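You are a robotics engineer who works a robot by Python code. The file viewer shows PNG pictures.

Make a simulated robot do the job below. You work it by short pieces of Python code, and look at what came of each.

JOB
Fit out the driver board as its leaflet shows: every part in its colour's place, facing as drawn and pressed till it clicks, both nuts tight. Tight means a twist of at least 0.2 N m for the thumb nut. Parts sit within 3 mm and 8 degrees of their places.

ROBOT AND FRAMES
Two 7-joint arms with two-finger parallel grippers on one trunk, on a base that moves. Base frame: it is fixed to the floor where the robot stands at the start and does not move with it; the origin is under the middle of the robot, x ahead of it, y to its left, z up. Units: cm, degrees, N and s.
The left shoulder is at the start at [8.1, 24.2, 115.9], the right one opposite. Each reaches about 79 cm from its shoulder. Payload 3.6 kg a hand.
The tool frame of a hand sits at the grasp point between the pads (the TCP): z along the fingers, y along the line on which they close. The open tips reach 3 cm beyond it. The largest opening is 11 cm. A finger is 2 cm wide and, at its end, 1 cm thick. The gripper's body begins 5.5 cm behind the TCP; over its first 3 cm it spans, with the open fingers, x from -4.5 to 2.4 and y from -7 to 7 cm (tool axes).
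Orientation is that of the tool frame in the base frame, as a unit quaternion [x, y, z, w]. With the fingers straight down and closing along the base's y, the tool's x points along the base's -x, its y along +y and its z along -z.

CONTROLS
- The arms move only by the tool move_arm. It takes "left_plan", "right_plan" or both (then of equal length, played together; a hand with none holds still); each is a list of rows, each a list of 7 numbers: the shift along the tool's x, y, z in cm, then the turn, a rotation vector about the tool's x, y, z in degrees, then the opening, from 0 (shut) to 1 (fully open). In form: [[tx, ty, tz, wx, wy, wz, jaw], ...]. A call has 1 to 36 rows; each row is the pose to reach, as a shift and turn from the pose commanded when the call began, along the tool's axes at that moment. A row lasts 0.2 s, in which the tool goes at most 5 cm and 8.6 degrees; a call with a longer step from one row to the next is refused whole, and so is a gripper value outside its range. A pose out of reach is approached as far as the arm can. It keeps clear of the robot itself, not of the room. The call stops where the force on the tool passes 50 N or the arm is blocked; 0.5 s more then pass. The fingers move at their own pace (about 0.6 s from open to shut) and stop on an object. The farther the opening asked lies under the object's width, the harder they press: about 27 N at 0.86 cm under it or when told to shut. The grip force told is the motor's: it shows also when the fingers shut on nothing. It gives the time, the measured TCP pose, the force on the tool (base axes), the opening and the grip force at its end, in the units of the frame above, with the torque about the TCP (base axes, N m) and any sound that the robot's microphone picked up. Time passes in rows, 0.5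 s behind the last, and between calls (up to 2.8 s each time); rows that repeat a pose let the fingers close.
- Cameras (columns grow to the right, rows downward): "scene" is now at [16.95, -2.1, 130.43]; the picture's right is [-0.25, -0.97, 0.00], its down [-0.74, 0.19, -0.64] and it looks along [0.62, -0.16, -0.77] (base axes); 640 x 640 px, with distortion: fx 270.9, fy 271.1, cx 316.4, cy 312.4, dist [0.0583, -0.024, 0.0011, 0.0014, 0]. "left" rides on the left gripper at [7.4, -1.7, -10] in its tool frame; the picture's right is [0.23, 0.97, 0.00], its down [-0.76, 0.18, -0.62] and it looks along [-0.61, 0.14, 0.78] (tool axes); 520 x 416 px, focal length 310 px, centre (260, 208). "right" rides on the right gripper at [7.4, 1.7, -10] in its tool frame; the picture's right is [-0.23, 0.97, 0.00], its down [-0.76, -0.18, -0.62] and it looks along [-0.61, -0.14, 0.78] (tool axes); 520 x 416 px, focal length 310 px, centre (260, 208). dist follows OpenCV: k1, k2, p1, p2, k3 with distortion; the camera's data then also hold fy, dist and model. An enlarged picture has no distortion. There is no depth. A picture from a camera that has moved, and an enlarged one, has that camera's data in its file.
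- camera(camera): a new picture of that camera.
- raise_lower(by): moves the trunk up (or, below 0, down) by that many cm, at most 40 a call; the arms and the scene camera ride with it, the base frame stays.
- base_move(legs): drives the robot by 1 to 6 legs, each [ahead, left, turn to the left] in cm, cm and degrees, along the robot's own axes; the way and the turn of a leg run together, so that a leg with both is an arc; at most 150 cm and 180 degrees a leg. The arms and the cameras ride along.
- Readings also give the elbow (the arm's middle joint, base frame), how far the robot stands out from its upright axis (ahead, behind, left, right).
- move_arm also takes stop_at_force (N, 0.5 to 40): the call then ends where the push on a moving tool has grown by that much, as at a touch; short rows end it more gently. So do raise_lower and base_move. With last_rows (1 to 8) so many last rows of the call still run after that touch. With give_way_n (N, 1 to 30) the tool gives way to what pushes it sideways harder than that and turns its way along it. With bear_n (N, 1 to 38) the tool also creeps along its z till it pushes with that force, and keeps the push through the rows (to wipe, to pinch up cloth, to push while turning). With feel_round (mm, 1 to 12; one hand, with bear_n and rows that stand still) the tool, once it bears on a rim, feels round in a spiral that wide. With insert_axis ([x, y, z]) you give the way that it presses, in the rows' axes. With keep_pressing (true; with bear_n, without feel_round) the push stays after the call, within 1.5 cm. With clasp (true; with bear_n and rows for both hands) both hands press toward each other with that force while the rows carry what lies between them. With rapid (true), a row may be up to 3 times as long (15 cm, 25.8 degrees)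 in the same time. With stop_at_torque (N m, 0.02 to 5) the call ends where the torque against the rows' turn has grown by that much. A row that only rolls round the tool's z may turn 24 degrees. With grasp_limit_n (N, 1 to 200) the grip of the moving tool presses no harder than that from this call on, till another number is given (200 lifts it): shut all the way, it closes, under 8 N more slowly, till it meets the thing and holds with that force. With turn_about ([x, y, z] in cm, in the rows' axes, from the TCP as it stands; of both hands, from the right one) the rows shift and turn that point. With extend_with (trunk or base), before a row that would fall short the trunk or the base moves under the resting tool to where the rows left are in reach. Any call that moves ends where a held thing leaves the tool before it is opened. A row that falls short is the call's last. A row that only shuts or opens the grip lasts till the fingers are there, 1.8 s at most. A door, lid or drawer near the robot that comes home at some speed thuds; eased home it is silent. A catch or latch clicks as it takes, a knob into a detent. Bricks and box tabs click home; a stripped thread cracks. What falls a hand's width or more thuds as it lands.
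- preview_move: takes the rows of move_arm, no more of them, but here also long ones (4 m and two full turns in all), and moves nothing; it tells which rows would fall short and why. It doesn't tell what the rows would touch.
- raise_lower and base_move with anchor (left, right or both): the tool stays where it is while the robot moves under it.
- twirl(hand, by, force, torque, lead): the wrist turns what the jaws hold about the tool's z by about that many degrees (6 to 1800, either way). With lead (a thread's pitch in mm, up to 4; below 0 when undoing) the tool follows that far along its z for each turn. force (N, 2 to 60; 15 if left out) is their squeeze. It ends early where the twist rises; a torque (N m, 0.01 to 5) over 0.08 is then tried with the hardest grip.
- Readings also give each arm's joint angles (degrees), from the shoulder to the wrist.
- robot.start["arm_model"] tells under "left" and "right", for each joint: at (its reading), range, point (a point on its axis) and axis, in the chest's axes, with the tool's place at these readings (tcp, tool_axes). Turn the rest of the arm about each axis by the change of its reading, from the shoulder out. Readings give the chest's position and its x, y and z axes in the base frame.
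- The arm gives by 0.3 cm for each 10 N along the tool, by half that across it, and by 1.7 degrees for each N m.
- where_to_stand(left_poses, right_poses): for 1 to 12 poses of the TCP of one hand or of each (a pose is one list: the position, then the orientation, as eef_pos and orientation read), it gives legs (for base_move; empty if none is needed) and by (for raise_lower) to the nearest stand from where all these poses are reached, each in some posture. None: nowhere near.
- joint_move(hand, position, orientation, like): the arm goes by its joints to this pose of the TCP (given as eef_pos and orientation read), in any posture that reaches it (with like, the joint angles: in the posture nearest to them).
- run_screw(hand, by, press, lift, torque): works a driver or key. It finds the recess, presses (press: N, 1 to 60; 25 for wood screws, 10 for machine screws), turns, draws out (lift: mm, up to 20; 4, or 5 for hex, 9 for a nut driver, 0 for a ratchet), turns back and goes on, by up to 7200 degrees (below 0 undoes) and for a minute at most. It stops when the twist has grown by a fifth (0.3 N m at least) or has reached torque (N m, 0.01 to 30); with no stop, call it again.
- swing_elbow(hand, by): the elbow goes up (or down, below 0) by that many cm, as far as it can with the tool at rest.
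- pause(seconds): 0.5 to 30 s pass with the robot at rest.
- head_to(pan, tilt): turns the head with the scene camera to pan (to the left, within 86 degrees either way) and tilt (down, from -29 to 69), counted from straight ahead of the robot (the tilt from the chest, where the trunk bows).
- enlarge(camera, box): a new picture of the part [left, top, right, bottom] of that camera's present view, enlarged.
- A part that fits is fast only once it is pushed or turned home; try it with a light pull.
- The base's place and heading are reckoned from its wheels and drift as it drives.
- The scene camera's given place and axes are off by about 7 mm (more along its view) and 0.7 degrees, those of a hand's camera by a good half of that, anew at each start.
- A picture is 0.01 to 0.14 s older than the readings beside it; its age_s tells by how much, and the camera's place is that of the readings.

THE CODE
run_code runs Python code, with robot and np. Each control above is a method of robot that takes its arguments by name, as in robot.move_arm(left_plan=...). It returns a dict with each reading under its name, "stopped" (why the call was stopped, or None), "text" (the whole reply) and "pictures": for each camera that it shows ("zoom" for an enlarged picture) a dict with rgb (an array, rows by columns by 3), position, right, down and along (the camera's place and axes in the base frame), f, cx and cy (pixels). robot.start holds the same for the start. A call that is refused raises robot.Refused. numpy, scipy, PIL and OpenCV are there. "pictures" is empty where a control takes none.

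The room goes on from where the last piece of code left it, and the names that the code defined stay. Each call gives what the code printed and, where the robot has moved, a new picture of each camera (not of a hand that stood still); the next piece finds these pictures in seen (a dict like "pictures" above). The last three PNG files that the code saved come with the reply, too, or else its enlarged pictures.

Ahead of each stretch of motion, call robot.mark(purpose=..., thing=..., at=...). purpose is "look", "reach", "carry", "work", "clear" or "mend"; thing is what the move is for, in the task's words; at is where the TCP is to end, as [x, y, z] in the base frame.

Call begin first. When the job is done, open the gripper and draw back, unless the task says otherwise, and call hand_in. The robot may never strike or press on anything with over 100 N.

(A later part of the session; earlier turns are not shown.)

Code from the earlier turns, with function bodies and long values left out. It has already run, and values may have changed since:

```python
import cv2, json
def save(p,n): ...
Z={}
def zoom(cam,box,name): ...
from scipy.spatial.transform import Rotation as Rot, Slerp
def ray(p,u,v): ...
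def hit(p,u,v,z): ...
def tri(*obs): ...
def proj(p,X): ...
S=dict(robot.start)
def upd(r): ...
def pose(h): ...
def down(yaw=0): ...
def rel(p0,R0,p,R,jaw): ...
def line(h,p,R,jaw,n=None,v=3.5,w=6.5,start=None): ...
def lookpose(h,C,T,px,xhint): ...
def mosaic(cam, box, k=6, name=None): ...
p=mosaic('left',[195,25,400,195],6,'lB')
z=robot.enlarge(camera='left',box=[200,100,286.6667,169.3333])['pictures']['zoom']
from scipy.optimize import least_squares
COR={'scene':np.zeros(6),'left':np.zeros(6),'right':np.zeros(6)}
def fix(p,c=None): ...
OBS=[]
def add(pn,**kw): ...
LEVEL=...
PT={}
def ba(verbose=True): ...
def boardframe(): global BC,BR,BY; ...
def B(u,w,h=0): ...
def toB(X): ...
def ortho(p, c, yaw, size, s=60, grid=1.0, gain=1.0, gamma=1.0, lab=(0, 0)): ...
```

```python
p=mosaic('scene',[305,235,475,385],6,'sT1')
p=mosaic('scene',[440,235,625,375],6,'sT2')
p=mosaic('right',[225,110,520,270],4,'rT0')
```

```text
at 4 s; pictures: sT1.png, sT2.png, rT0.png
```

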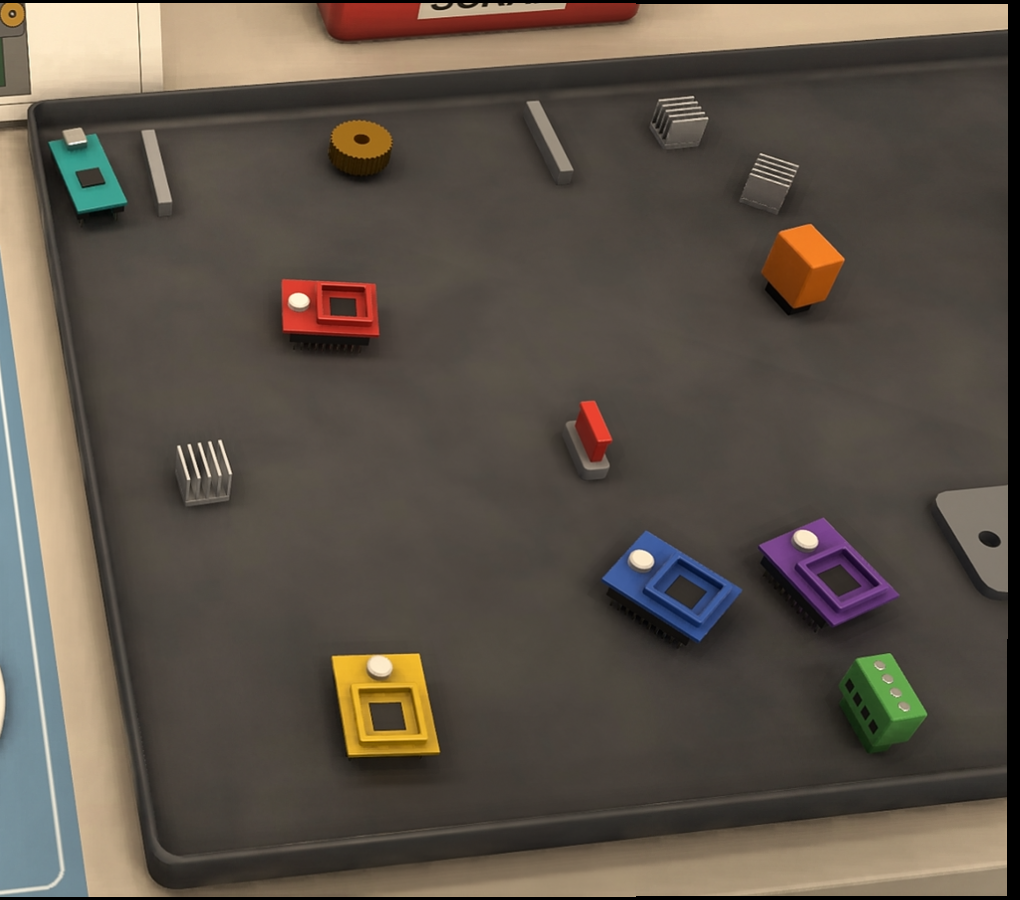

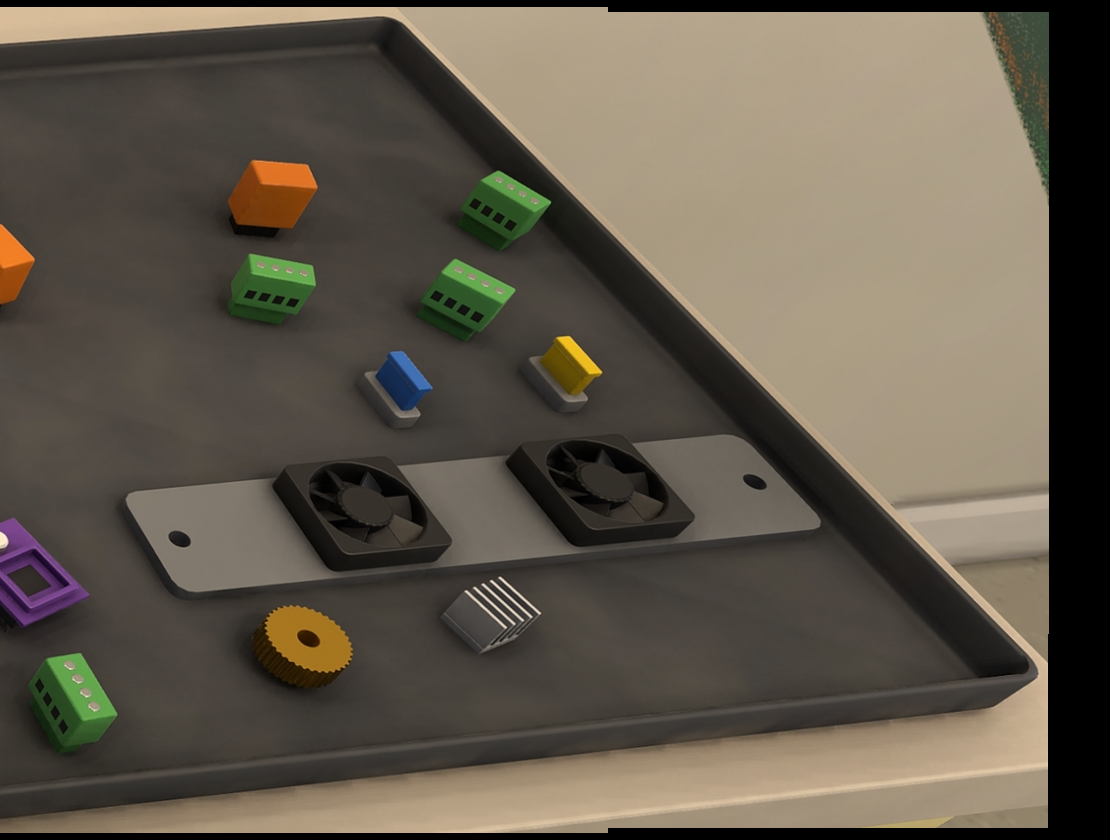

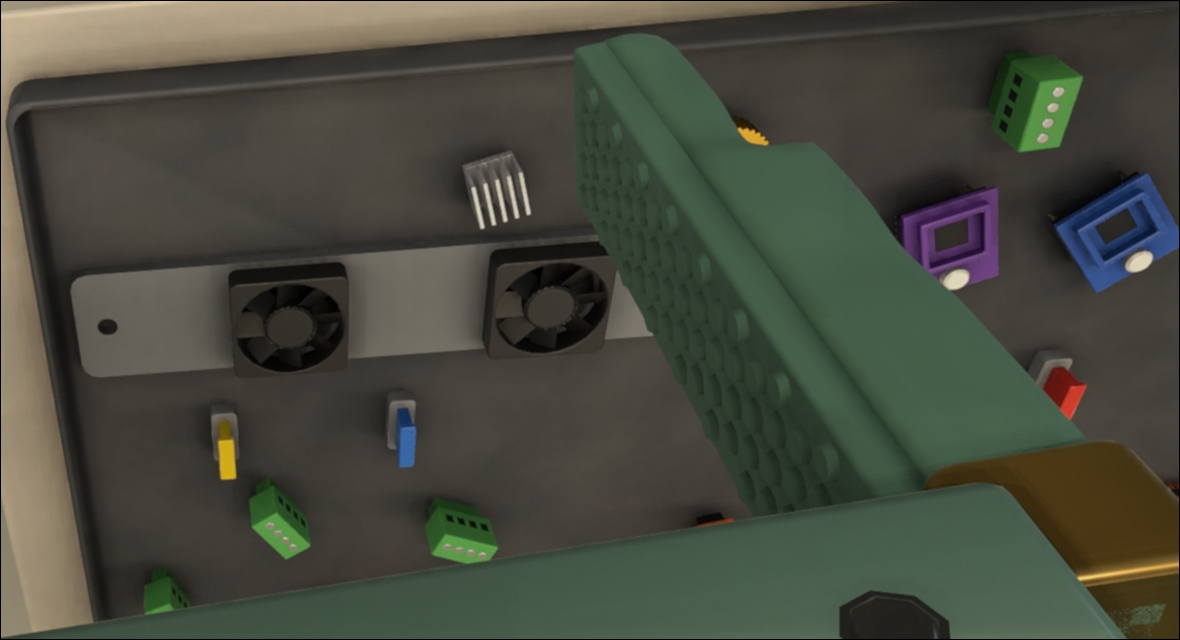

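```python
add('sT1',ta1=(880,665),ta4=(904,707),bluepot=(641,560),purpot=(805,539))
add('sT2',holeR=(755,482),tb1=(262,265),tb4=(304,274),tc1=(460,271),tc4=(500,290),hubL=(367,502),hubR=(606,482))
add('rT0',ta1=(1043,138),ta4=(1058,92),bluepot=(1139,261),purpot=(955,280),holeR=(107,326),tb1=(485,555),tb4=(449,546),tc1=(293,548),tc4=(270,527),hubL=(551,308),hubR=(291,328))
LEVEL+= [['ta1','ta4','tb1','tb4','tc1','tc4'],['bluepot','purpot'],['hubL','hubR']]
ba(); boardframe(); print(BC,BY)
for n in ['ta1','ta4','tb1','tb4','tc1','tc4','bluepot','purpot','holeR','hubL','hubR']: print(n,PT[n])
p=mosaic('left',[105,140,300,250],6,'lT')
p=mosaic('right',[330,100,440,200],6,'rF')
```

```text
scene [-0.11  0.15 -0.64  0.23 -0.09  0.05] +- [0.21 0.24 0.27 0.2  0.18 0.14]
left [-0.15  0.01 -0.11  0.23 -0.09 -0.33] +- [0.15 0.2  0.28 0.13 0.16 0.16]
right [0.01 0.01 0.09 0.   0.01 0.12] +- [0.25 0.2  0.31 0.2  0.24 0.15]
lB rms 0.61 []
rT0 rms 0.4 []
sB rms 0.78 []
sT1 rms 0.29 []
sT2 rms 0.58 []
z_lboard rms 1.0 [('mFR', [-1.0, 3.0])]
[55.73 12.18 87.5 ] -8.801625970308812
ta1 [ 36.96 -33.07  88.31]
ta4 [ 35.46 -32.96  88.31]
tb1 [ 51.1  -50.31  88.31]
tb4 [ 50.3  -51.59  88.31]
tc1 [ 48.97 -57.44  88.31]
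tc4 [ 47.68 -58.12  88.31]
bluepot [ 43.1  -28.42  87.37]
purpot [ 42.51 -34.18  87.37]
holeR [ 38.55 -62.23  86.4 ]
hubL [ 40.64 -47.28  87.38]
hubR [ 39.39 -55.94  87.38]
at 4 s; pictures: lT.png, rF.png
```

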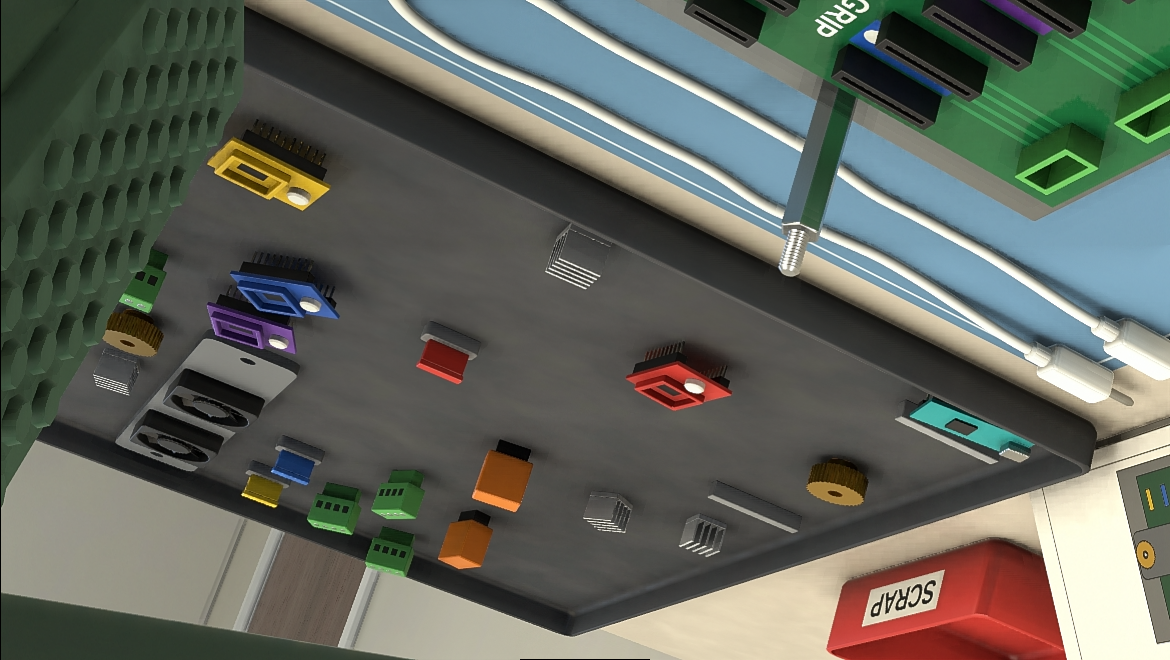

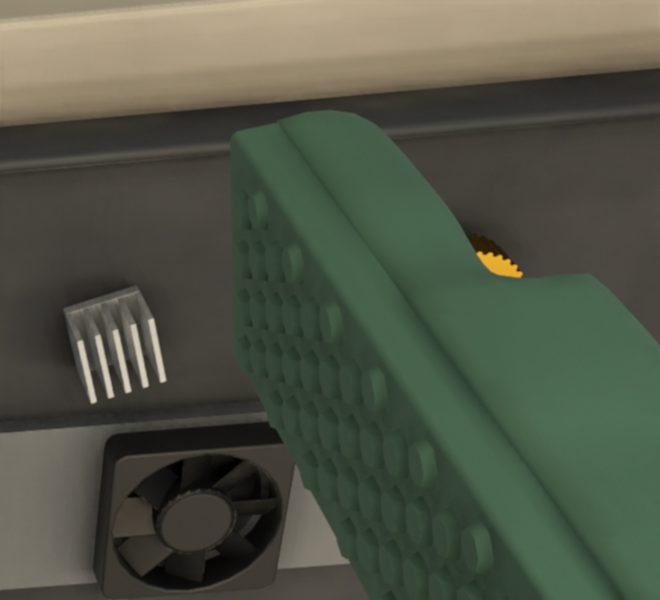

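```python
add('lT',yelpot=(298,198),redpot=(694,387),bluepot=(311,306),purpot=(278,343),nutB=(835,493),nutF=(131,342),holeL=(247,361))
add('sT1',yelpot=(379,666),redpot=(298,301),nutB=(361,139))
add('sT2',nutF=(308,638),holeL=(179,539))
LEVEL[-2]=['bluepot','purpot','yelpot','redpot']; LEVEL+=[['holeL','holeR'],['nutB','nutF']]
ba(); boardframe(); print(BC,BY)
for n in ['ta1','ta4','tb1','tb4','tc1','tc4','bluepot','purpot','yelpot','redpot','holeR','holeL','hubL','hubR','nutB','nutF']: print(n,PT[n])
def T2W(p,X): return p['tcp'][0]+p['tcp'][1].apply(X)
def W2T(p,X): return p['tcp'][1].inv().apply(np.array(X)-p['tcp'][0])
p=mosaic('right',[0,100,520,400],2,'rF')
im=p['rgb'].copy()
for sy in(-1,1):
    q=proj(fix(p),T2W(p,[[1,sy*5.49,-2],[1,sy*5.49,3],[-1,sy*5.49,3],[-1,sy*5.49,-2],[-1,sy*5.49,3],[-1,sy*6.49,3],[1,sy*6.49,3],[1,sy*5.49,3]]))
    cv2.polylines(im,[np.int32(q*16)],False,(255,0,0),1,cv2.LINE_AA,4)
save(im,'o1.png')
```

```text
scene [-0.11  0.25 -0.68  0.28 -0.05  0.  ] +- [0.19 0.23 0.23 0.17 0.16 0.13]
left [-0.18 -0.03 -0.12  0.28 -0.06 -0.38] +- [0.14 0.19 0.26 0.11 0.15 0.13]
right [ 0.07 -0.   -0.06  0.02  0.06  0.1 ] +- [0.24 0.2  0.24 0.19 0.22 0.15]
lB rms 0.6 []
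lT rms 0.52 []
rT0 rms 0.41 []
sB rms 0.8 []
sT1 rms 0.43 []
sT2 rms 0.5 []
z_lboard rms 0.98 [('mFR', [-1.0, 3.0])]
[55.7  12.17 87.41] -8.759475451892547
ta1 [ 36.81 -33.    88.49]
ta4 [ 35.32 -32.88  88.48]
tb1 [ 50.93 -50.19  88.49]
tb4 [ 50.13 -51.47  88.48]
tc1 [ 48.81 -57.31  88.48]
tc4 [ 47.53 -57.99  88.48]
bluepot [ 42.94 -28.35  87.55]
purpot [ 42.33 -34.1   87.55]
yelpot [ 41.2  -18.39  87.55]
redpot [ 57.48 -21.54  87.55]
holeR [ 38.42 -62.09  86.59]
holeL [ 41.32 -40.9   86.59]
hubL [ 40.49 -47.18  87.55]
hubR [ 39.25 -55.82  87.55]
nutB [ 66.21 -27.53  87.35]
nutF [ 36.35 -41.81  87.35]
at 4 s; pictures: rF.png, o1.png
```

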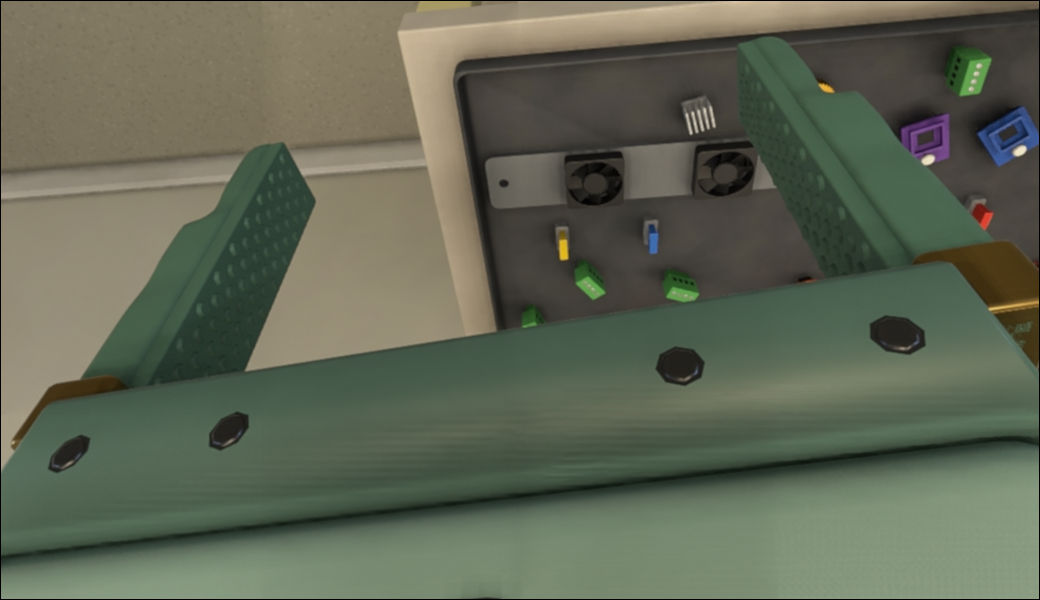

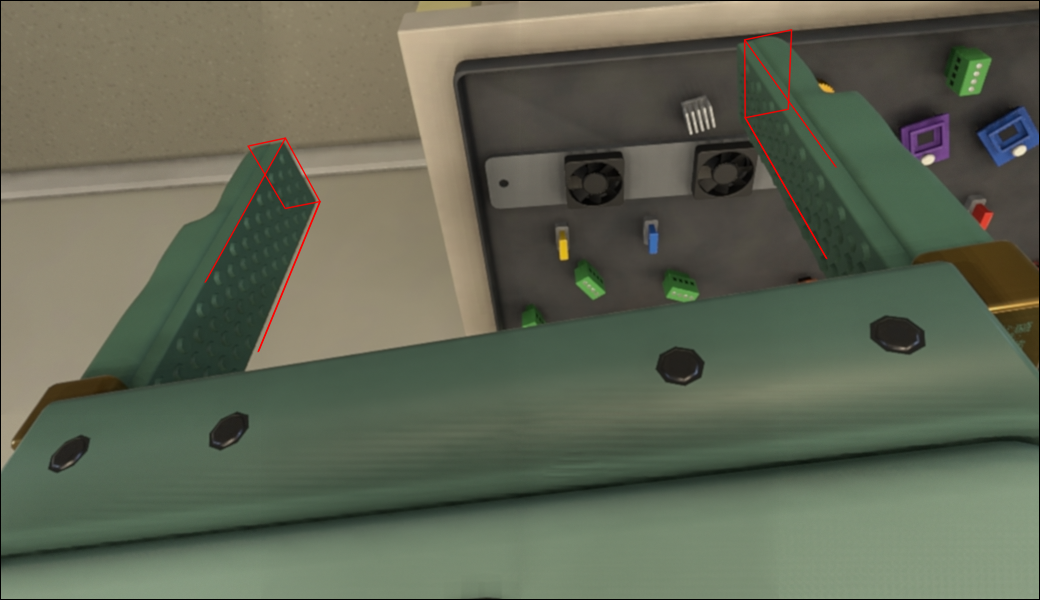

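```python
s0=robot.camera(camera='scene')['pictures']['scene']; s0['cam']='scene'; Z['s0']=s0
for uv in [(130,418),(320,398),(600,370),(20,435)]: print('edge',hit(fix(s0),*uv,86.0))
p=zoom('scene',[120,380,440,640],'under'); p['cam']='scene'
def P7(p,R): return [*map(float,p),*map(float,R.as_quat())]
poses=[P7(B(5.16,6.6,4.2),down(BY+90)),P7(B(0,10.7,7.5),down(BY+60)),P7(B(0,10.7,12),down(BY+90)),P7([53,-62,90],down(28)),P7([68,-15,89.5],down(0)),P7([66.2,-27.5,89.5],down(0)),P7([65,-42,89.5],down(0)),P7([36,-33,90],down(-5)),P7([39.5,-18.4,89.6],down(-99)),P7([36,-49,90],down(0))]
r=robot.where_to_stand(right_poses=poses); print(r['text'] if isinstance(r,dict) and 'text' in r else r)
```

```text
edge [39.2  23.11 86.  ]
edge [34.43 -7.13 86.  ]
edge [ 27.39 -56.72  86.  ]
edge [40.8  38.85 86.  ]
legs: None
by: None
at 4 s; pictures: scene, under.png
```

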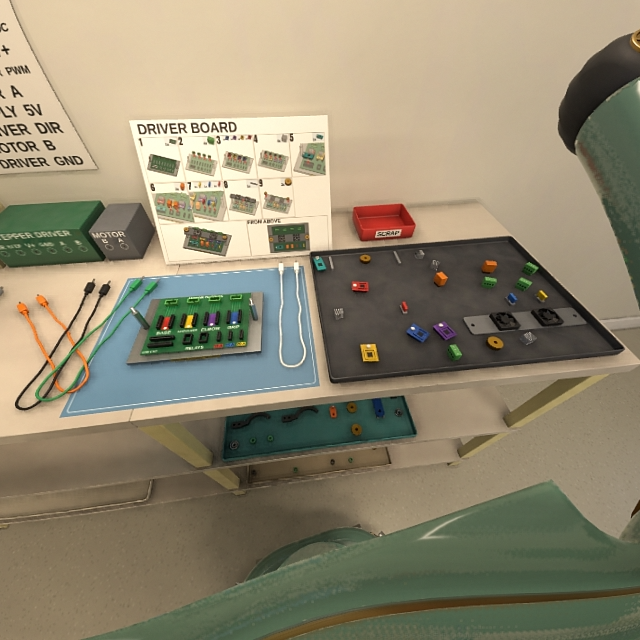

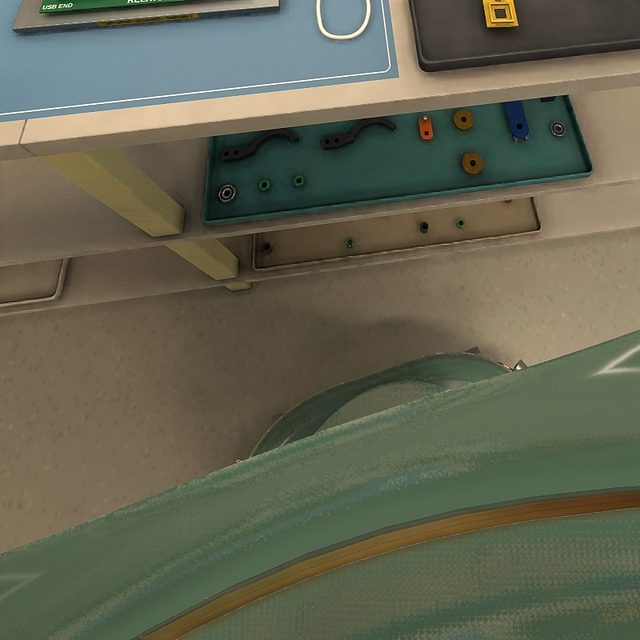

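```python
def wts(ps,hand='right'):
    r=robot.where_to_stand(**{hand+'_poses':ps}); return r.get('legs'),r.get('by')
names=['sock1','postL','postL high','Td','nano','nutB','hs back','Ta','yellow','hsF']
for n,p in zip(names,poses): print(n,wts([p]))
print('sock1+Td',wts([poses[0],poses[3]]))
print('sock1+nano',wts([poses[0],poses[4]]))
print('sock1+Ta',wts([poses[0],poses[7]]))
print('sock1+hsback',wts([poses[0],poses[6]]))
print('sock1+yellow',wts([poses[0],poses[8]]))
AM=robot.start['arm_model']
def fk(h,q,full=False):
    m=AM[h]; R=np.eye(3); t=np.zeros(3); pts=[];axs=[]
    for i in range(7):
        a=np.array(m['axis'][i]); a/=np.linalg.norm(a); p=np.array(m['point'][i])
        pts.append(R@p+t); axs.append(R@a)
        Ri=Rot.from_rotvec(a*np.radians(q[i]-m['at'][i])).as_matrix()
        t=t+R@(p-Ri@p); R=R@Ri
    tcp=R@np.array(m['tcp'])+t; Rt=R@np.array(m['tool_axes']).T
    return (tcp,Rt,np.array(pts),np.array(axs)) if full else (tcp,Rt)
def chest(): return np.array(S['chest position']),np.array(S['chest axes']).T
cp,cR=chest()
t,Rt=fk('left',S['left_joint angles']); print(cp+cR@t,S['left_eef_pos'],Rot.from_matrix(cR@Rt).as_quat(),S['left_orientation'])
t,Rt,pts,axs=fk('right',S['right_joint angles'],True); print(cp+pts@cR.T)
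```

```text
sock1 ([[7.5, 7.5, 0.0], [0.0, 0.0, 15.0]], -10.0)
postL ([[7.5, 22.5, 0.0]], 0.0)
postL high ([[7.5, 22.5, 0.0]], 0.0)
Td ([[7.5, -7.5, 0.0]], 0.0)
nano ([[7.5, 0.0, 0.0], [0.0, 0.0, 15.0]], 0.0)
nutB ([[7.5, 0.0, 0.0]], -10.0)
hs back ([[7.5, -7.5, 0.0]], -10.0)
Ta ([], 0.0)
yellow ([], 0.0)
hsF ([], 0.0)
sock1+Td ([[7.5, -7.5, 0.0], [0.0, 0.0, 30.0]], -10.0)
sock1+nano ([[7.5, 7.5, 0.0], [0.0, 0.0, 15.0]], -10.0)
sock1+Ta ([[7.5, 15.0, 0.0], [0.0, 0.0, 15.0]], 0.0)
sock1+hsback ([[7.5, 7.5, 0.0], [0.0, 0.0, 15.0]], -20.0)
sock1+yellow ([[7.5, 22.5, 0.0]], -10.0)
[ 46.55  35.25 109.82] [46.85, 35.19, 109.96] [ 0.58  0.77 -0.2   0.17] [0.585, 0.766, -0.2, 0.174]
[[  7.96 -17.34 115.88]
 [  7.96 -24.14 115.88]
 [ 16.77 -26.05 118.39]
 [ 36.52 -33.19 125.07]
 [ 33.2  -41.89 127.68]
 [ 21.36 -57.12 131.01]
 [ 21.35 -57.13 125.51]]
at 4 s; pictures: scene
```

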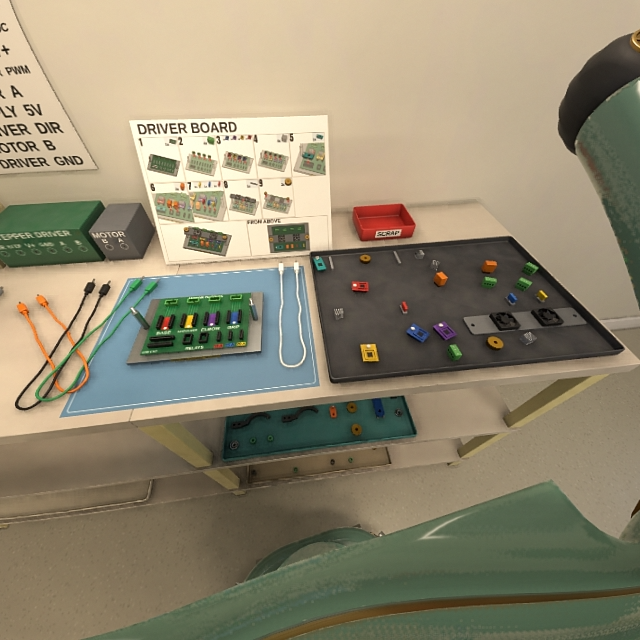

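```python
def hs(n,u,v,z): return hit(fix(Z[n]),u,v,z)
print('Td',hs('sT2',499,181,88.48),hs('sT2',535,200,88.48))
print('hs',hs('sT1',204,458,87.7),hs('sT1',681,109,87.7),hs('sT1',776,167,87.7),hs('sT2',501,601,87.7))
print('nano',hs('sT1',87,174,87.3),'relay',hs('sT1',811,250,89.2),hs('sT2',284,175,89.2))
print('fuse',hs('sT1',596,422,88.3),hs('sT2',410,370,88.3),hs('sT2',578,356,88.3))
RG=np.array(AM['right']['range'])
def fkfast(h,q):
    m=AMn[h]; R=np.eye(3); t=np.zeros(3); pts=[];axs=[]
    for i in range(7):
        a=m['axis'][i]; p=m['point'][i]; pts.append(R@p+t); axs.append(R@a)
        Ri=cv2.Rodrigues(a*np.radians(q[i]-m['at'][i]))[0]
        t=t+R@(p-Ri@p); R=R@Ri
    return R@m['tcp']+t,R@m['tool_axes'].T,np.array(pts),np.array(axs)
AMn={h:{k:np.array(v,float) for k,v in AM[h].items()} for h in AM}
for h in AMn: AMn[h]['axis']/=np.linalg.norm(AMn[h]['axis'],axis=1)[:,None]
def ik(h,p,Rm,q0,it=60,center=0.0):
    q=np.array(q0,float); rg=AMn[h]['range']
    for k in range(it):
        t,R,pts,axs=fkfast(h,q)
        e=np.concatenate([p-t,cv2.Rodrigues(Rm@R.T)[0].ravel()*20])
        J=np.concatenate([np.cross(axs,t-pts).T,axs.T*20])
        x=(q-rg.mean(1))/(rg[:,1]-rg[:,0])*2; W=1/(1+(np.abs(x)>0.85)*20*np.abs(x))
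        Jw=J*W; Ji=Jw.T@np.linalg.inv(J@Jw.T+np.eye(6)*1.0)
        dq=Ji@e+(np.eye(7)-Ji@J)@(-center*x**5)
        dq*=min(1,0.25/max(np.abs(dq).max(),1e-9))
        q=np.clip(q+np.degrees(dq),rg[:,0],rg[:,1])
    return q,np.linalg.norm(e)
d=[np.linalg.norm(fkfast('right',[115,12,69,e,25,124,9])[2][5]-AMn['right']['point'][1]) for e in (2,10,20,30,40,130,140,144)];print(np.array(d))
```

```text
Td [ 52.82 -62.53  88.48] [ 51.49 -63.07  88.48]
hs [ 50.72 -15.63  87.7 ] [ 64.22 -41.22  87.7 ] [ 59.77 -43.13  87.7 ] [ 35.85 -48.48  87.7 ]
nano [ 66.96 -15.77  87.3 ] relay [ 53.57 -40.43  89.2 ] [ 54.65 -53.57  89.2 ]
fuse [ 48.35 -29.21  88.3 ] [ 44.97 -52.08  88.3 ] [ 44.03 -58.46  88.3 ]
[60.09 60.28 60.1  59.47 58.38 30.72 26.1  24.19]
at 4 s; pictures: none, as the robot has not moved
```

```python
Y=BY+90
TP={'sock1':(B(5.16,6.6,4.2),Y),'sock4':(B(5.16,-6.6,4.2),Y),'drv1':(B(0,6.6,4),Y),'nano_s':(B(-4.7,6.2,4),Y),'fuse_s':(B(-4.7,-8.45,4.5),BY),'fuse_s180':(B(-4.7,-8.45,4.5),BY+180),'postL':(B(0,10.7,7.5),Y-45),'bar_s':(B(0,0,7),Y),
'Ta':([36.1,-32.9,90.4],-5),'Tb':([50.5,-50.8,90.4],58),'Tc':([48.2,-57.6,90.4],28),'yel':([40.3,-18.3,89.8],-99),'yelhi':([42,-17,94],-99),'red':([57,-22.5,89.8],-14),'blue':([42,-29,89.8],-55),'pur':([41.5,-34.3,89.8],-75),
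'hsb':([64.2,-41.2,89.6],0),'hsF':([35.85,-48.5,89.6],0),'nano':([67,-15.8,89.6],-9),'bar':([39.9,-51.5,89.3],Y),'nutF':([36.35,-41.8,89.5],0),'fy':([44,-58.5,90.3],-9)}
cp0,cR0=chest()
def stand(bx,by,th,dz=0):
    Rz=Rot.from_euler('z',th,degrees=True).as_matrix(); return Rz@(cp0-[0.09,0.02,0])+[bx,by,dz],Rz@cR0
for st in [(2,8.3,15),(-0.6,6.3,22)]:
    cp,cR=stand(*st); print(st,'shoulder',cp+cR@AMn['right']['point'][1])
    for n,(p,y) in TP.items():
        q,e=ik('right',cR.T@(np.array(p)-cp),cR.T@down(y).as_matrix(),S['right_joint angles'],80,0.05)
        print('  ',n,q.round(0),round(e,2))
rows=line('right',[52.2,-62.8,90.4],down(28),0.3)
print(robot.preview_move(right_plan=rows)['text'])
```

```text
(2, 8.3, 15) shoulder [ 15.86 -13.   115.88]
   sock1 [ 69.  -8. -26.  56. 140. 147.  83.] 0.05
   sock4 [ 57. -23.  26.  87.  60. 164.  16.] 7.19
   drv1 [ 55. -23.   4.  73.  76. 164.  44.] 8.49
   nano_s [ 48. -23.  15.  99.  31. 164.  16.] 31.49
   fuse_s [ 47. -23.  24. 120.  27. 164.  82.] 24.58
   fuse_s180 [ 47. -23.  24. 120.  27. 164. -98.] 24.58
   postL [ 65. -23.  -7.  60.  94. 164. 103.] 4.51
   bar_s [ 58. -23.  28. 101.  32. 164.   7.] 26.73
   Ta [ 90.  -4.  99. 133.  68. 110.  35.] 0.02
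   Tb [ 91.  27.  95.  73.  64. 105.   3.] 0.0
   Tc [ 85.  41.  93.  57.  68. 109.  34.] 0.0
   yel [ 56. -23.  64. 141.  48. 156. 134.] 7.79
   yelhi [ 64. -23.  60. 140.  35. 158. 131.] 8.17
   red [ 67. -15.  64. 101.  64. 142.  81.] 0.02
   blue [ 69. -14.  80. 128.  59. 140.  89.] 0.02
   pur [ 83.  -5.  93. 122.  67. 118. 113.] 0.0
   hsb [ 79.  21.  73.  52.  80. 119.  86.] 0.0
   hsF [ 89.  25. 100. 105.  67. 106.  31.] 0.0
   nano [ 70. -10.  53.  73.  78. 136. 106.] 0.0
   bar [ 97.  30. 103.  92.  64.  94. -36.] 0.0
   nutF [ 89.  13. 100. 118.  68. 107.  29.] 0.0
   fy [ 82.  41.  93.  64.  69. 112.  62.] 0.0
(-0.6, 6.3, 22) shoulder [ 15.75 -13.15 115.88]
   sock1 [ 69.  -2. -22.  56. 141. 146.  83.] 0.03
   sock4 [ 61. -23.  35.  86.  64. 157.  21.] 3.58
   drv1 [ 58. -23.   9.  71.  81. 162.  48.] 2.27
   nano_s [ 52. -23.  18.  89.  52. 164.  29.] 18.5
   fuse_s [ 51. -23.  32. 117.  35. 164.  86.] 19.19
   fuse_s180 [ 51. -23.  32. 117.  35. 164. -94.] 19.2
   postL [ 68. -23.   3.  59.  91. 162. 104.] 0.33
   bar_s [ 61. -23.  31.  93.  46. 164.  16.] 16.18
   Ta [ 90.   2. 100. 134.  68. 109.  35.] 0.02
   Tb [ 91.  34.  97.  73.  64. 104.   4.] 0.0
   Tc [ 85.  47.  96.  58.  67. 108.  34.] 0.0
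   yel [ 63. -23.  74. 140.  56. 145. 142.] 5.07
   yelhi [ 70. -23.  68. 139.  43. 149. 139.] 5.02
   red [ 70. -10.  69. 101.  65. 139.  83.] 0.01
   blue [ 84.  -9.  94. 128.  67. 116.  99.] 0.0
   pur [ 84.   2.  95. 122.  67. 117. 114.] 0.0
   hsb [ 79.  27.  76.  52.  79. 118.  86.] 0.0
   hsF [ 89.  31. 101. 105.  67. 105.  32.] 0.0
   nano [ 78.  -8.  70.  73.  73. 123. 110.] 0.0
   bar [ 99.  37. 104.  92.  64.  92. -35.] 0.0
   nutF [ 89.  19. 101. 118.  68. 107.  30.] 0.0
   fy [ 81.  48.  97.  65.  68. 111.  62.] 0.0
every row is in reach
at 4 s; pictures: scene
```

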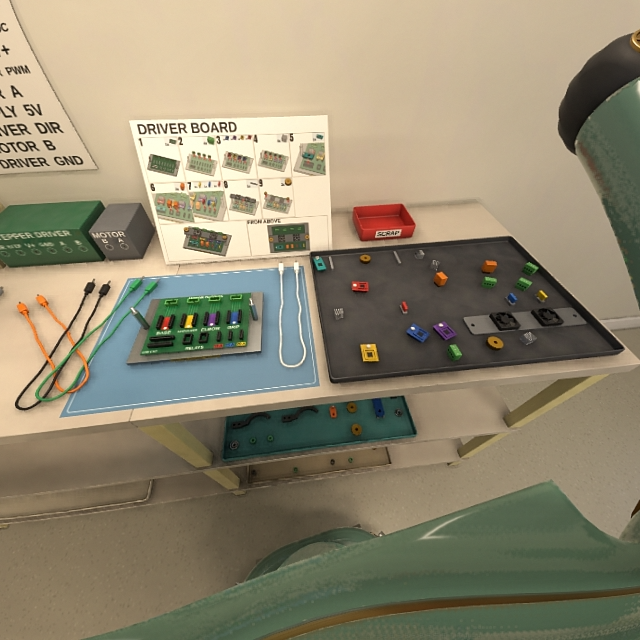

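```python
rng=np.random.default_rng(0)
cp,cR=stand(2,8.3,15)
p,y=TP['drv1']
sol=[]
for k in range(30):
    q0=np.array([100,40,-80,80,0,0,0])+rng.uniform(-1,1,7)*[30,20,30,20,160,160,160]
    q,e=ik('right',cR.T@(np.array(p)-cp),cR.T@down(y).as_matrix(),q0,60,0.05)
    if e<0.1: sol.append(q); print(q.round(0),(cp+cR@fkfast('right',q)[2][3]).round(0))
```

```text
[  93.   12.  -90.   72. -129.  105.  141.] [ 47.  -8. 112.]
[  94.   12.  -91.   72. -127.  104.  142.] [ 47.  -8. 113.]
[ 102.   11. -104.   72.  124.  -93.   22.] [ 47.  -8. 116.]
[  99.   11. -100.   72.  122.  -97.   24.] [ 47.  -8. 115.]
[ 113.    6. -124.   72.  -86.   76.  149.] [ 46.  -6. 122.]
[  98.   12.  -97.   72. -120.   99.  144.] [ 47.  -8. 114.]
[  80.    9.  -68.   72.  109. -125.   34.] [ 45.  -8. 106.]
[  82.   10.  -72.   72.  111. -122.   33.] [ 46.  -8. 107.]
[ 113.    6. -124.   72.  -86.   76.  149.] [ 46.  -6. 122.]
[  86.   11.  -78.   72.  113. -116.   31.] [ 46.  -8. 109.]
[ 113.    6. -124.   72.  -86.   76.  149.] [ 46.  -6. 122.]
[  94.   12.  -91.   72. -128.  104.  141.] [ 47.  -8. 113.]
[  93.   12.  -90.   72. -129.  105.  141.] [ 47.  -8. 112.]
at 4 s; pictures: none, as the robot has not moved
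```

```python
TP['Td']=([52.2,-62.8,90.4],28)
for st in [(0.09,0.02,0),(2,8.3,15),(4.3,9.6,8)]:
    cp,cR=stand(*st); print(st,'shoulder',cp+cR@AMn['right']['point'][1])
    for n,(p,y) in TP.items():
        if st[2]==0 and n not in('Td','Tc'): continue
        best=None
        for j7 in (0,100,-100):
            q,e=ik('right',cR.T@(np.array(p)-cp),cR.T@down(y).as_matrix(),[100,45,-100,80,120,-95,j7],60,0.02)
            if best is None or e<best[1]-0.05: best=(q,e)
        q,e=best
        print('  ',n,q.round(0),round(e,2),(cp+cR@fkfast('right',q)[2][3]).round(0))
```

```text
(0.09, 0.02, 0) shoulder [  7.96 -24.14 115.88]
   Tc [ 94.  72. -95.  69. 121. -95.  -3.] 0.0 [ 20. -53. 114.]
   Td [ 91.  57. -88.  34. 123. -99. -21.] 0.0 [ 27. -49. 113.]
(2, 8.3, 15) shoulder [ 15.86 -13.   115.88]
   sock1 [  96.    8.  -93.   57.  120. -102.   14.] 0.0 [ 46.  -6. 113.]
   sock4 [ 98.  34. -97.  87. 119. -98.  16.] 0.0 [ 46. -20. 115.]
   drv1 [ 97.  12. -97.  72. 120. -99.  25.] 0.0 [ 47.  -8. 114.]
   nano_s [ 99.  13. -99.  84. 120. -97.  34.] 0.0 [ 47.  -9. 115.]
   fuse_s [ 110.   38. -112.  112.  117.  -87.  121.] 0.0 [ 45. -23. 119.]
   fuse_s180 [  95.   41.  -93.  112.  116. -103.  -53.] 0.0 [ 45. -24. 114.]
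   postL [ 102.    3.  -98.   61.  127. -101.   67.] 0.0 [ 46.  -4. 117.]
   bar_s [ 102.   24.  -98.   88.  123. -100.   28.] 0.0 [ 47. -15. 117.]
   Ta [  99.  121. -104.  134.  108.  -94.   62.] 0.01 [ 10. -44. 115.]
   Tb [ 96.  97. -99.  73. 122. -92. -40.] 0.0 [ 23. -43. 115.]
   Tc [  98.   96. -103.   57.  126.  -93.  -25.] 0.0 [ 24. -43. 115.]
   yel [  84.   91.  -92.  140.  105.  -94. -167.] 0.03 [ 26. -43. 115.]
   yelhi [  79.   88.  -75.  139.  117. -104. -162.] 0.03 [ 28. -42. 115.]
   red [ 101.   75. -105.  101.  115.  -92.   82.] 0.0 [ 34. -39. 115.]
   blue [ 101.  106. -106.  128.  109.  -94.  122.] 0.0 [ 18. -44. 115.]
   pur [ 101.  112. -105.  122.  110.  -94.  130.] 0.0 [ 15. -44. 115.]
   hsb [ 93.  70. -96.  52. 124. -94.  25.] 0.0 [ 36. -37. 114.]
   hsF [ 100.  124. -103.  105.  114.  -92.   23.] 0.0 [  8. -43. 115.]
   nano [  99.   52. -102.   73.  121.  -92.   72.] 0.0 [ 42. -30. 115.]
   bar [  99.  116. -103.   92.  117.  -90.  -64.] 0.0 [ 13. -44. 115.]
   nutF [  99.  124. -104.  118.  111.  -91.   36.] 0.0 [  8. -43. 116.]
   fy [ 102.  104. -105.   64.  123.  -94.   12.] 0.0 [ 20. -44. 115.]
   Td [ 82.  74. -85.  12. 130. -96. -47.] 1.24 [ 34. -38. 113.]
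(4.3, 9.6, 8) shoulder [ 15.46 -13.23 115.88]
   sock1 [  95.    0.  -93.   54.  120. -102.   13.] 0.0 [ 46.  -6. 113.]
   sock4 [ 98.  26. -97.  85. 119. -98.  16.] 0.0 [ 46. -20. 115.]
   drv1 [  97.    4.  -96.   70.  120. -100.   24.] 0.0 [ 46.  -8. 114.]
   nano_s [ 98.   6. -98.  82. 120. -98.  33.] 0.0 [ 46.  -9. 115.]
   fuse_s [ 110.   30. -111.  111.  117.  -85.  120.] 0.0 [ 45. -23. 120.]
   fuse_s180 [  95.   33.  -94.  111.  116. -103.  -53.] 0.0 [ 45. -24. 113.]
   postL [ 102.   -5.  -97.   58.  127. -102.   66.] 0.0 [ 45.  -3. 116.]
   bar_s [ 102.   17.  -98.   87.  123. -100.   27.] 0.0 [ 47. -15. 117.]
   Ta [  99.  113. -104.  133.  109.  -95.   63.] 0.0 [ 10. -44. 115.]
   Tb [ 93.  89. -96.  73. 122. -93. -39.] 0.0 [ 23. -44. 115.]
   Tc [ 94.  88. -99.  57. 126. -93. -24.] 0.0 [ 24. -43. 115.]
   yel [  58.   83.  -64.  140.  107. -101. -165.] 0.03 [ 25. -43. 113.]
   yelhi [  44.   74.  -36.  138.  123. -123. -154.] 0.02 [ 27. -41. 109.]
   red [ 102.   67. -105.  100.  115.  -91.   82.] 0.0 [ 34. -39. 116.]
   blue [ 102.   98. -107.  128.  109.  -94.  122.] 0.0 [ 18. -44. 115.]
   pur [ 102.  104. -106.  122.  110.  -94.  130.] 0.0 [ 15. -45. 115.]
   hsb [ 93.  62. -95.  51. 123. -95.  26.] 0.0 [ 36. -37. 114.]
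   hsF [  99.  117. -103.  105.  114.  -92.   23.] 0.0 [  8. -44. 115.]
   nano [  98.   44. -102.   72.  121.  -92.   71.] 0.0 [ 42. -29. 115.]
   bar [  96.  108. -101.   92.  117.  -89.  -64.] 0.0 [ 13. -44. 116.]
   nutF [  98.  116. -103.  118.  111.  -91.   37.] 0.0 [  8. -44. 116.]
   fy [  99.   96. -103.   64.  124.  -92.   12.] 0.0 [ 19. -44. 115.]
   Td [ 87.  67. -87.  12. 127. -97. -46.] 1.28 [ 34. -38. 113.]
at 4 s; pictures: none, as the robot has not moved
```

```python
cp,cR=chest()
ph=np.array([47.5,-61.5,101.]); 
q,e=ik('right',cR.T@(ph-cp),cR.T@down(28).as_matrix(),[98,60,-98,60,122,-95,-15],60,0.02); print(q,e)
robot.mark(purpose='reach',thing='terminal block',at=[52.2,-62.8,90.4])
try:
    r=upd(robot.joint_move(hand='right',position=ph.tolist(),orientation=down(28).as_quat().tolist(),like=[float(x) for x in q])); print(r['text'])
except robot.Refused as ex: print('refused',ex)
```

```text
[ 107.66   72.7   -92.81   61.56  129.08 -117.05    0.05] 0.000627636262154315
t: 12.7
left_eef_pos: [46.83, 35.19, 109.94]
left_orientation: [0.584, 0.768, -0.199, 0.174]
left_ft_force: [-0.3, 0.4, 0.4]
left_moment: [-0.03, 0.04, 0.02]
left_width: 11.01
left_finger_force: 0.0
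left_joint angles: [100.0, 72.9, -71.3, 96.2, 156.6, -113.8, -8.2]
left_elbow: [19.82, 53.16, 116.82]
right_eef_pos: [47.46, -61.46, 100.89]
right_orientation: [-0.241, 0.97, -0.002, 0.001]
right_ft_force: [0.3, 0.0, -0.5]
right_moment: [0.0, -0.01, 0.01]
right_width: 10.98
right_finger_force: 0.0
right_joint angles: [104.0, 73.3, -87.3, 62.7, 127.9, -118.7, 1.5]
right_elbow: [20.05, -53.3, 117.07]
trunk travel left (down, up): [-27.5, 48.8]
robot x, y, heading: [0.09, 0.02, -0.2]
stands out: [53.8, 27.7, 59.6, 68.2]
chest position: [6.06, 0.0, 116.19]
chest axes: [[0.9852, 0.0, -0.1712], [0.0, 1.0, 0.0001], [0.1712, -0.0001, 0.9852]]
head pan, tilt: [-14.6, 50.0]
at 13 s; pictures: scene, right
```

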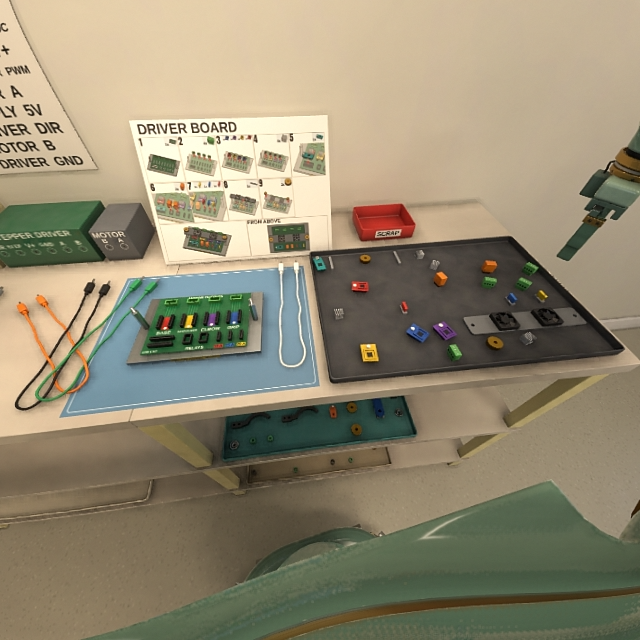

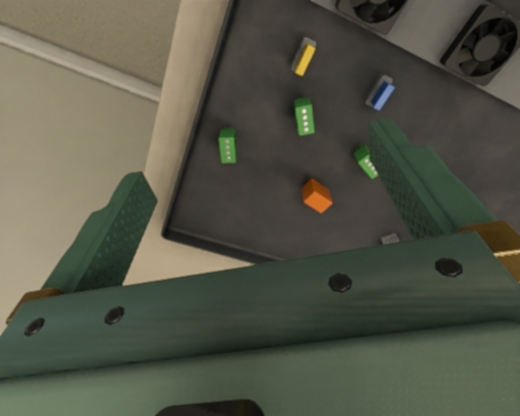

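```python
p=mosaic('right',[195,25,405,225],6,'r1')
p=mosaic('right',[330,0,520,100],6,'r1b')
```

```text
at 13 s; pictures: r1.png, r1b.png
```

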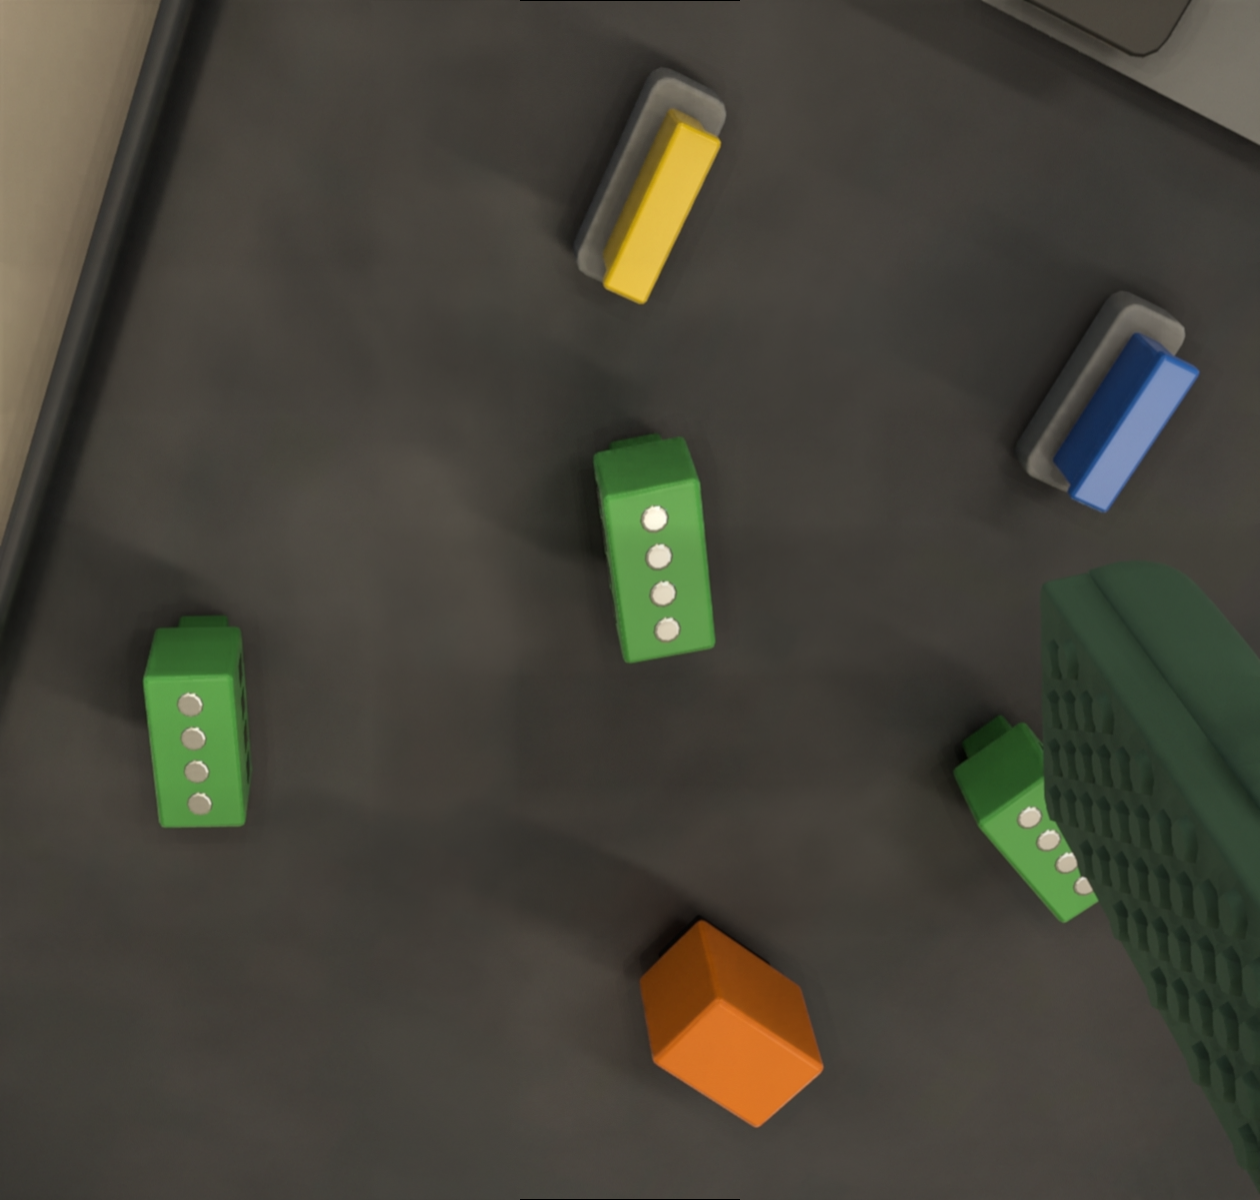

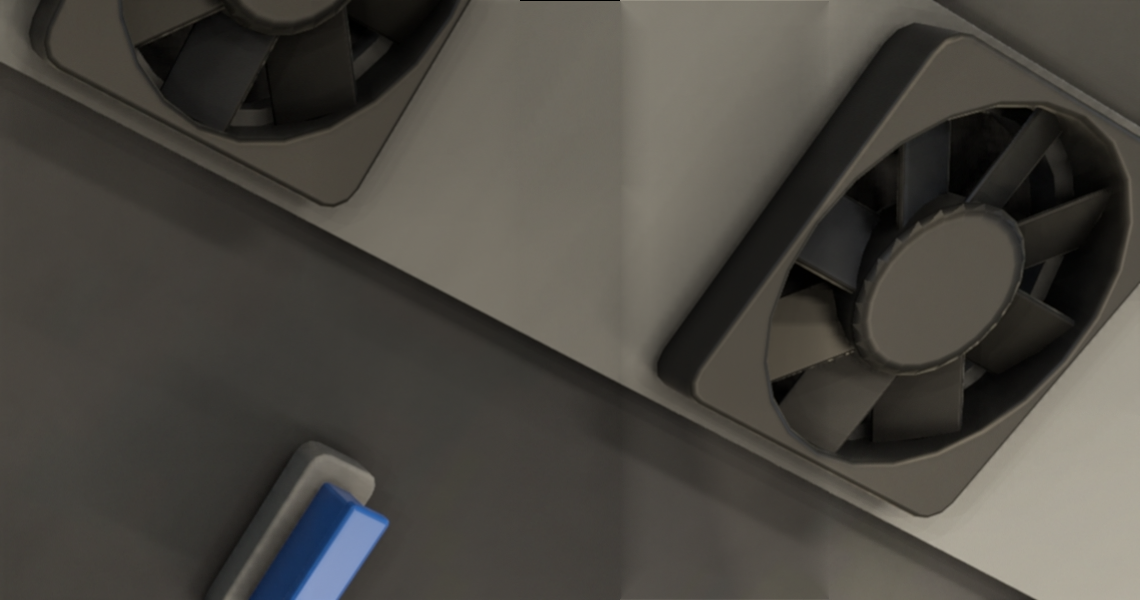

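```python
add('r1',tc4=(655,518),tc1=(667,629),td4=(190,704),td1=(200,804),tb4=(1029,817),tb1=(1085,886))
add('r1b',hubL=(943,286))
add('sT2',td1=(499,181),td4=(535,200))
LEVEL[4]+=['td1','td4']
ba(); boardframe(); print(BC,BY)
for n in ['tb1','tb4','tc1','tc4','td1','td4','holeL']: print(n,PT[n])
p=mosaic('right',[90,160,200,290],6,'fL')
p=mosaic('right',[350,105,460,235],6,'fR')
```

```text
scene [-0.24  0.18 -0.63  0.43 -0.07 -0.03] +- [0.18 0.23 0.26 0.16 0.15 0.13]
left [-0.2   0.17 -0.13  0.27  0.02 -0.37] +- [0.13 0.2  0.27 0.11 0.14 0.13]
right [ 0.29 -0.05 -0.19 -0.34  0.08  0.16] +- [0.3  0.19 0.23 0.14 0.16 0.14]
lB rms 0.59 []
lT rms 0.52 []
r1 rms 0.33 []
r1b rms 0.03 []
rT0 rms 0.83 []
sB rms 0.81 []
sT1 rms 0.37 []
sT2 rms 0.78 []
z_lboard rms 1.05 [('mFR', [-1.0, 3.0])]
[55.77 12.22 87.65] -8.709856918379336
tb1 [ 51.19 -50.05  88.7 ]
tb4 [ 50.37 -51.32  88.69]
tc1 [ 49.03 -57.09  88.7 ]
tc4 [ 47.69 -57.73  88.7 ]
td1 [ 53.06 -62.38  88.69]
td4 [ 51.62 -62.79  88.7 ]
holeL [ 41.51 -40.72  86.78]
at 13 s; pictures: fL.png, fR.png
```

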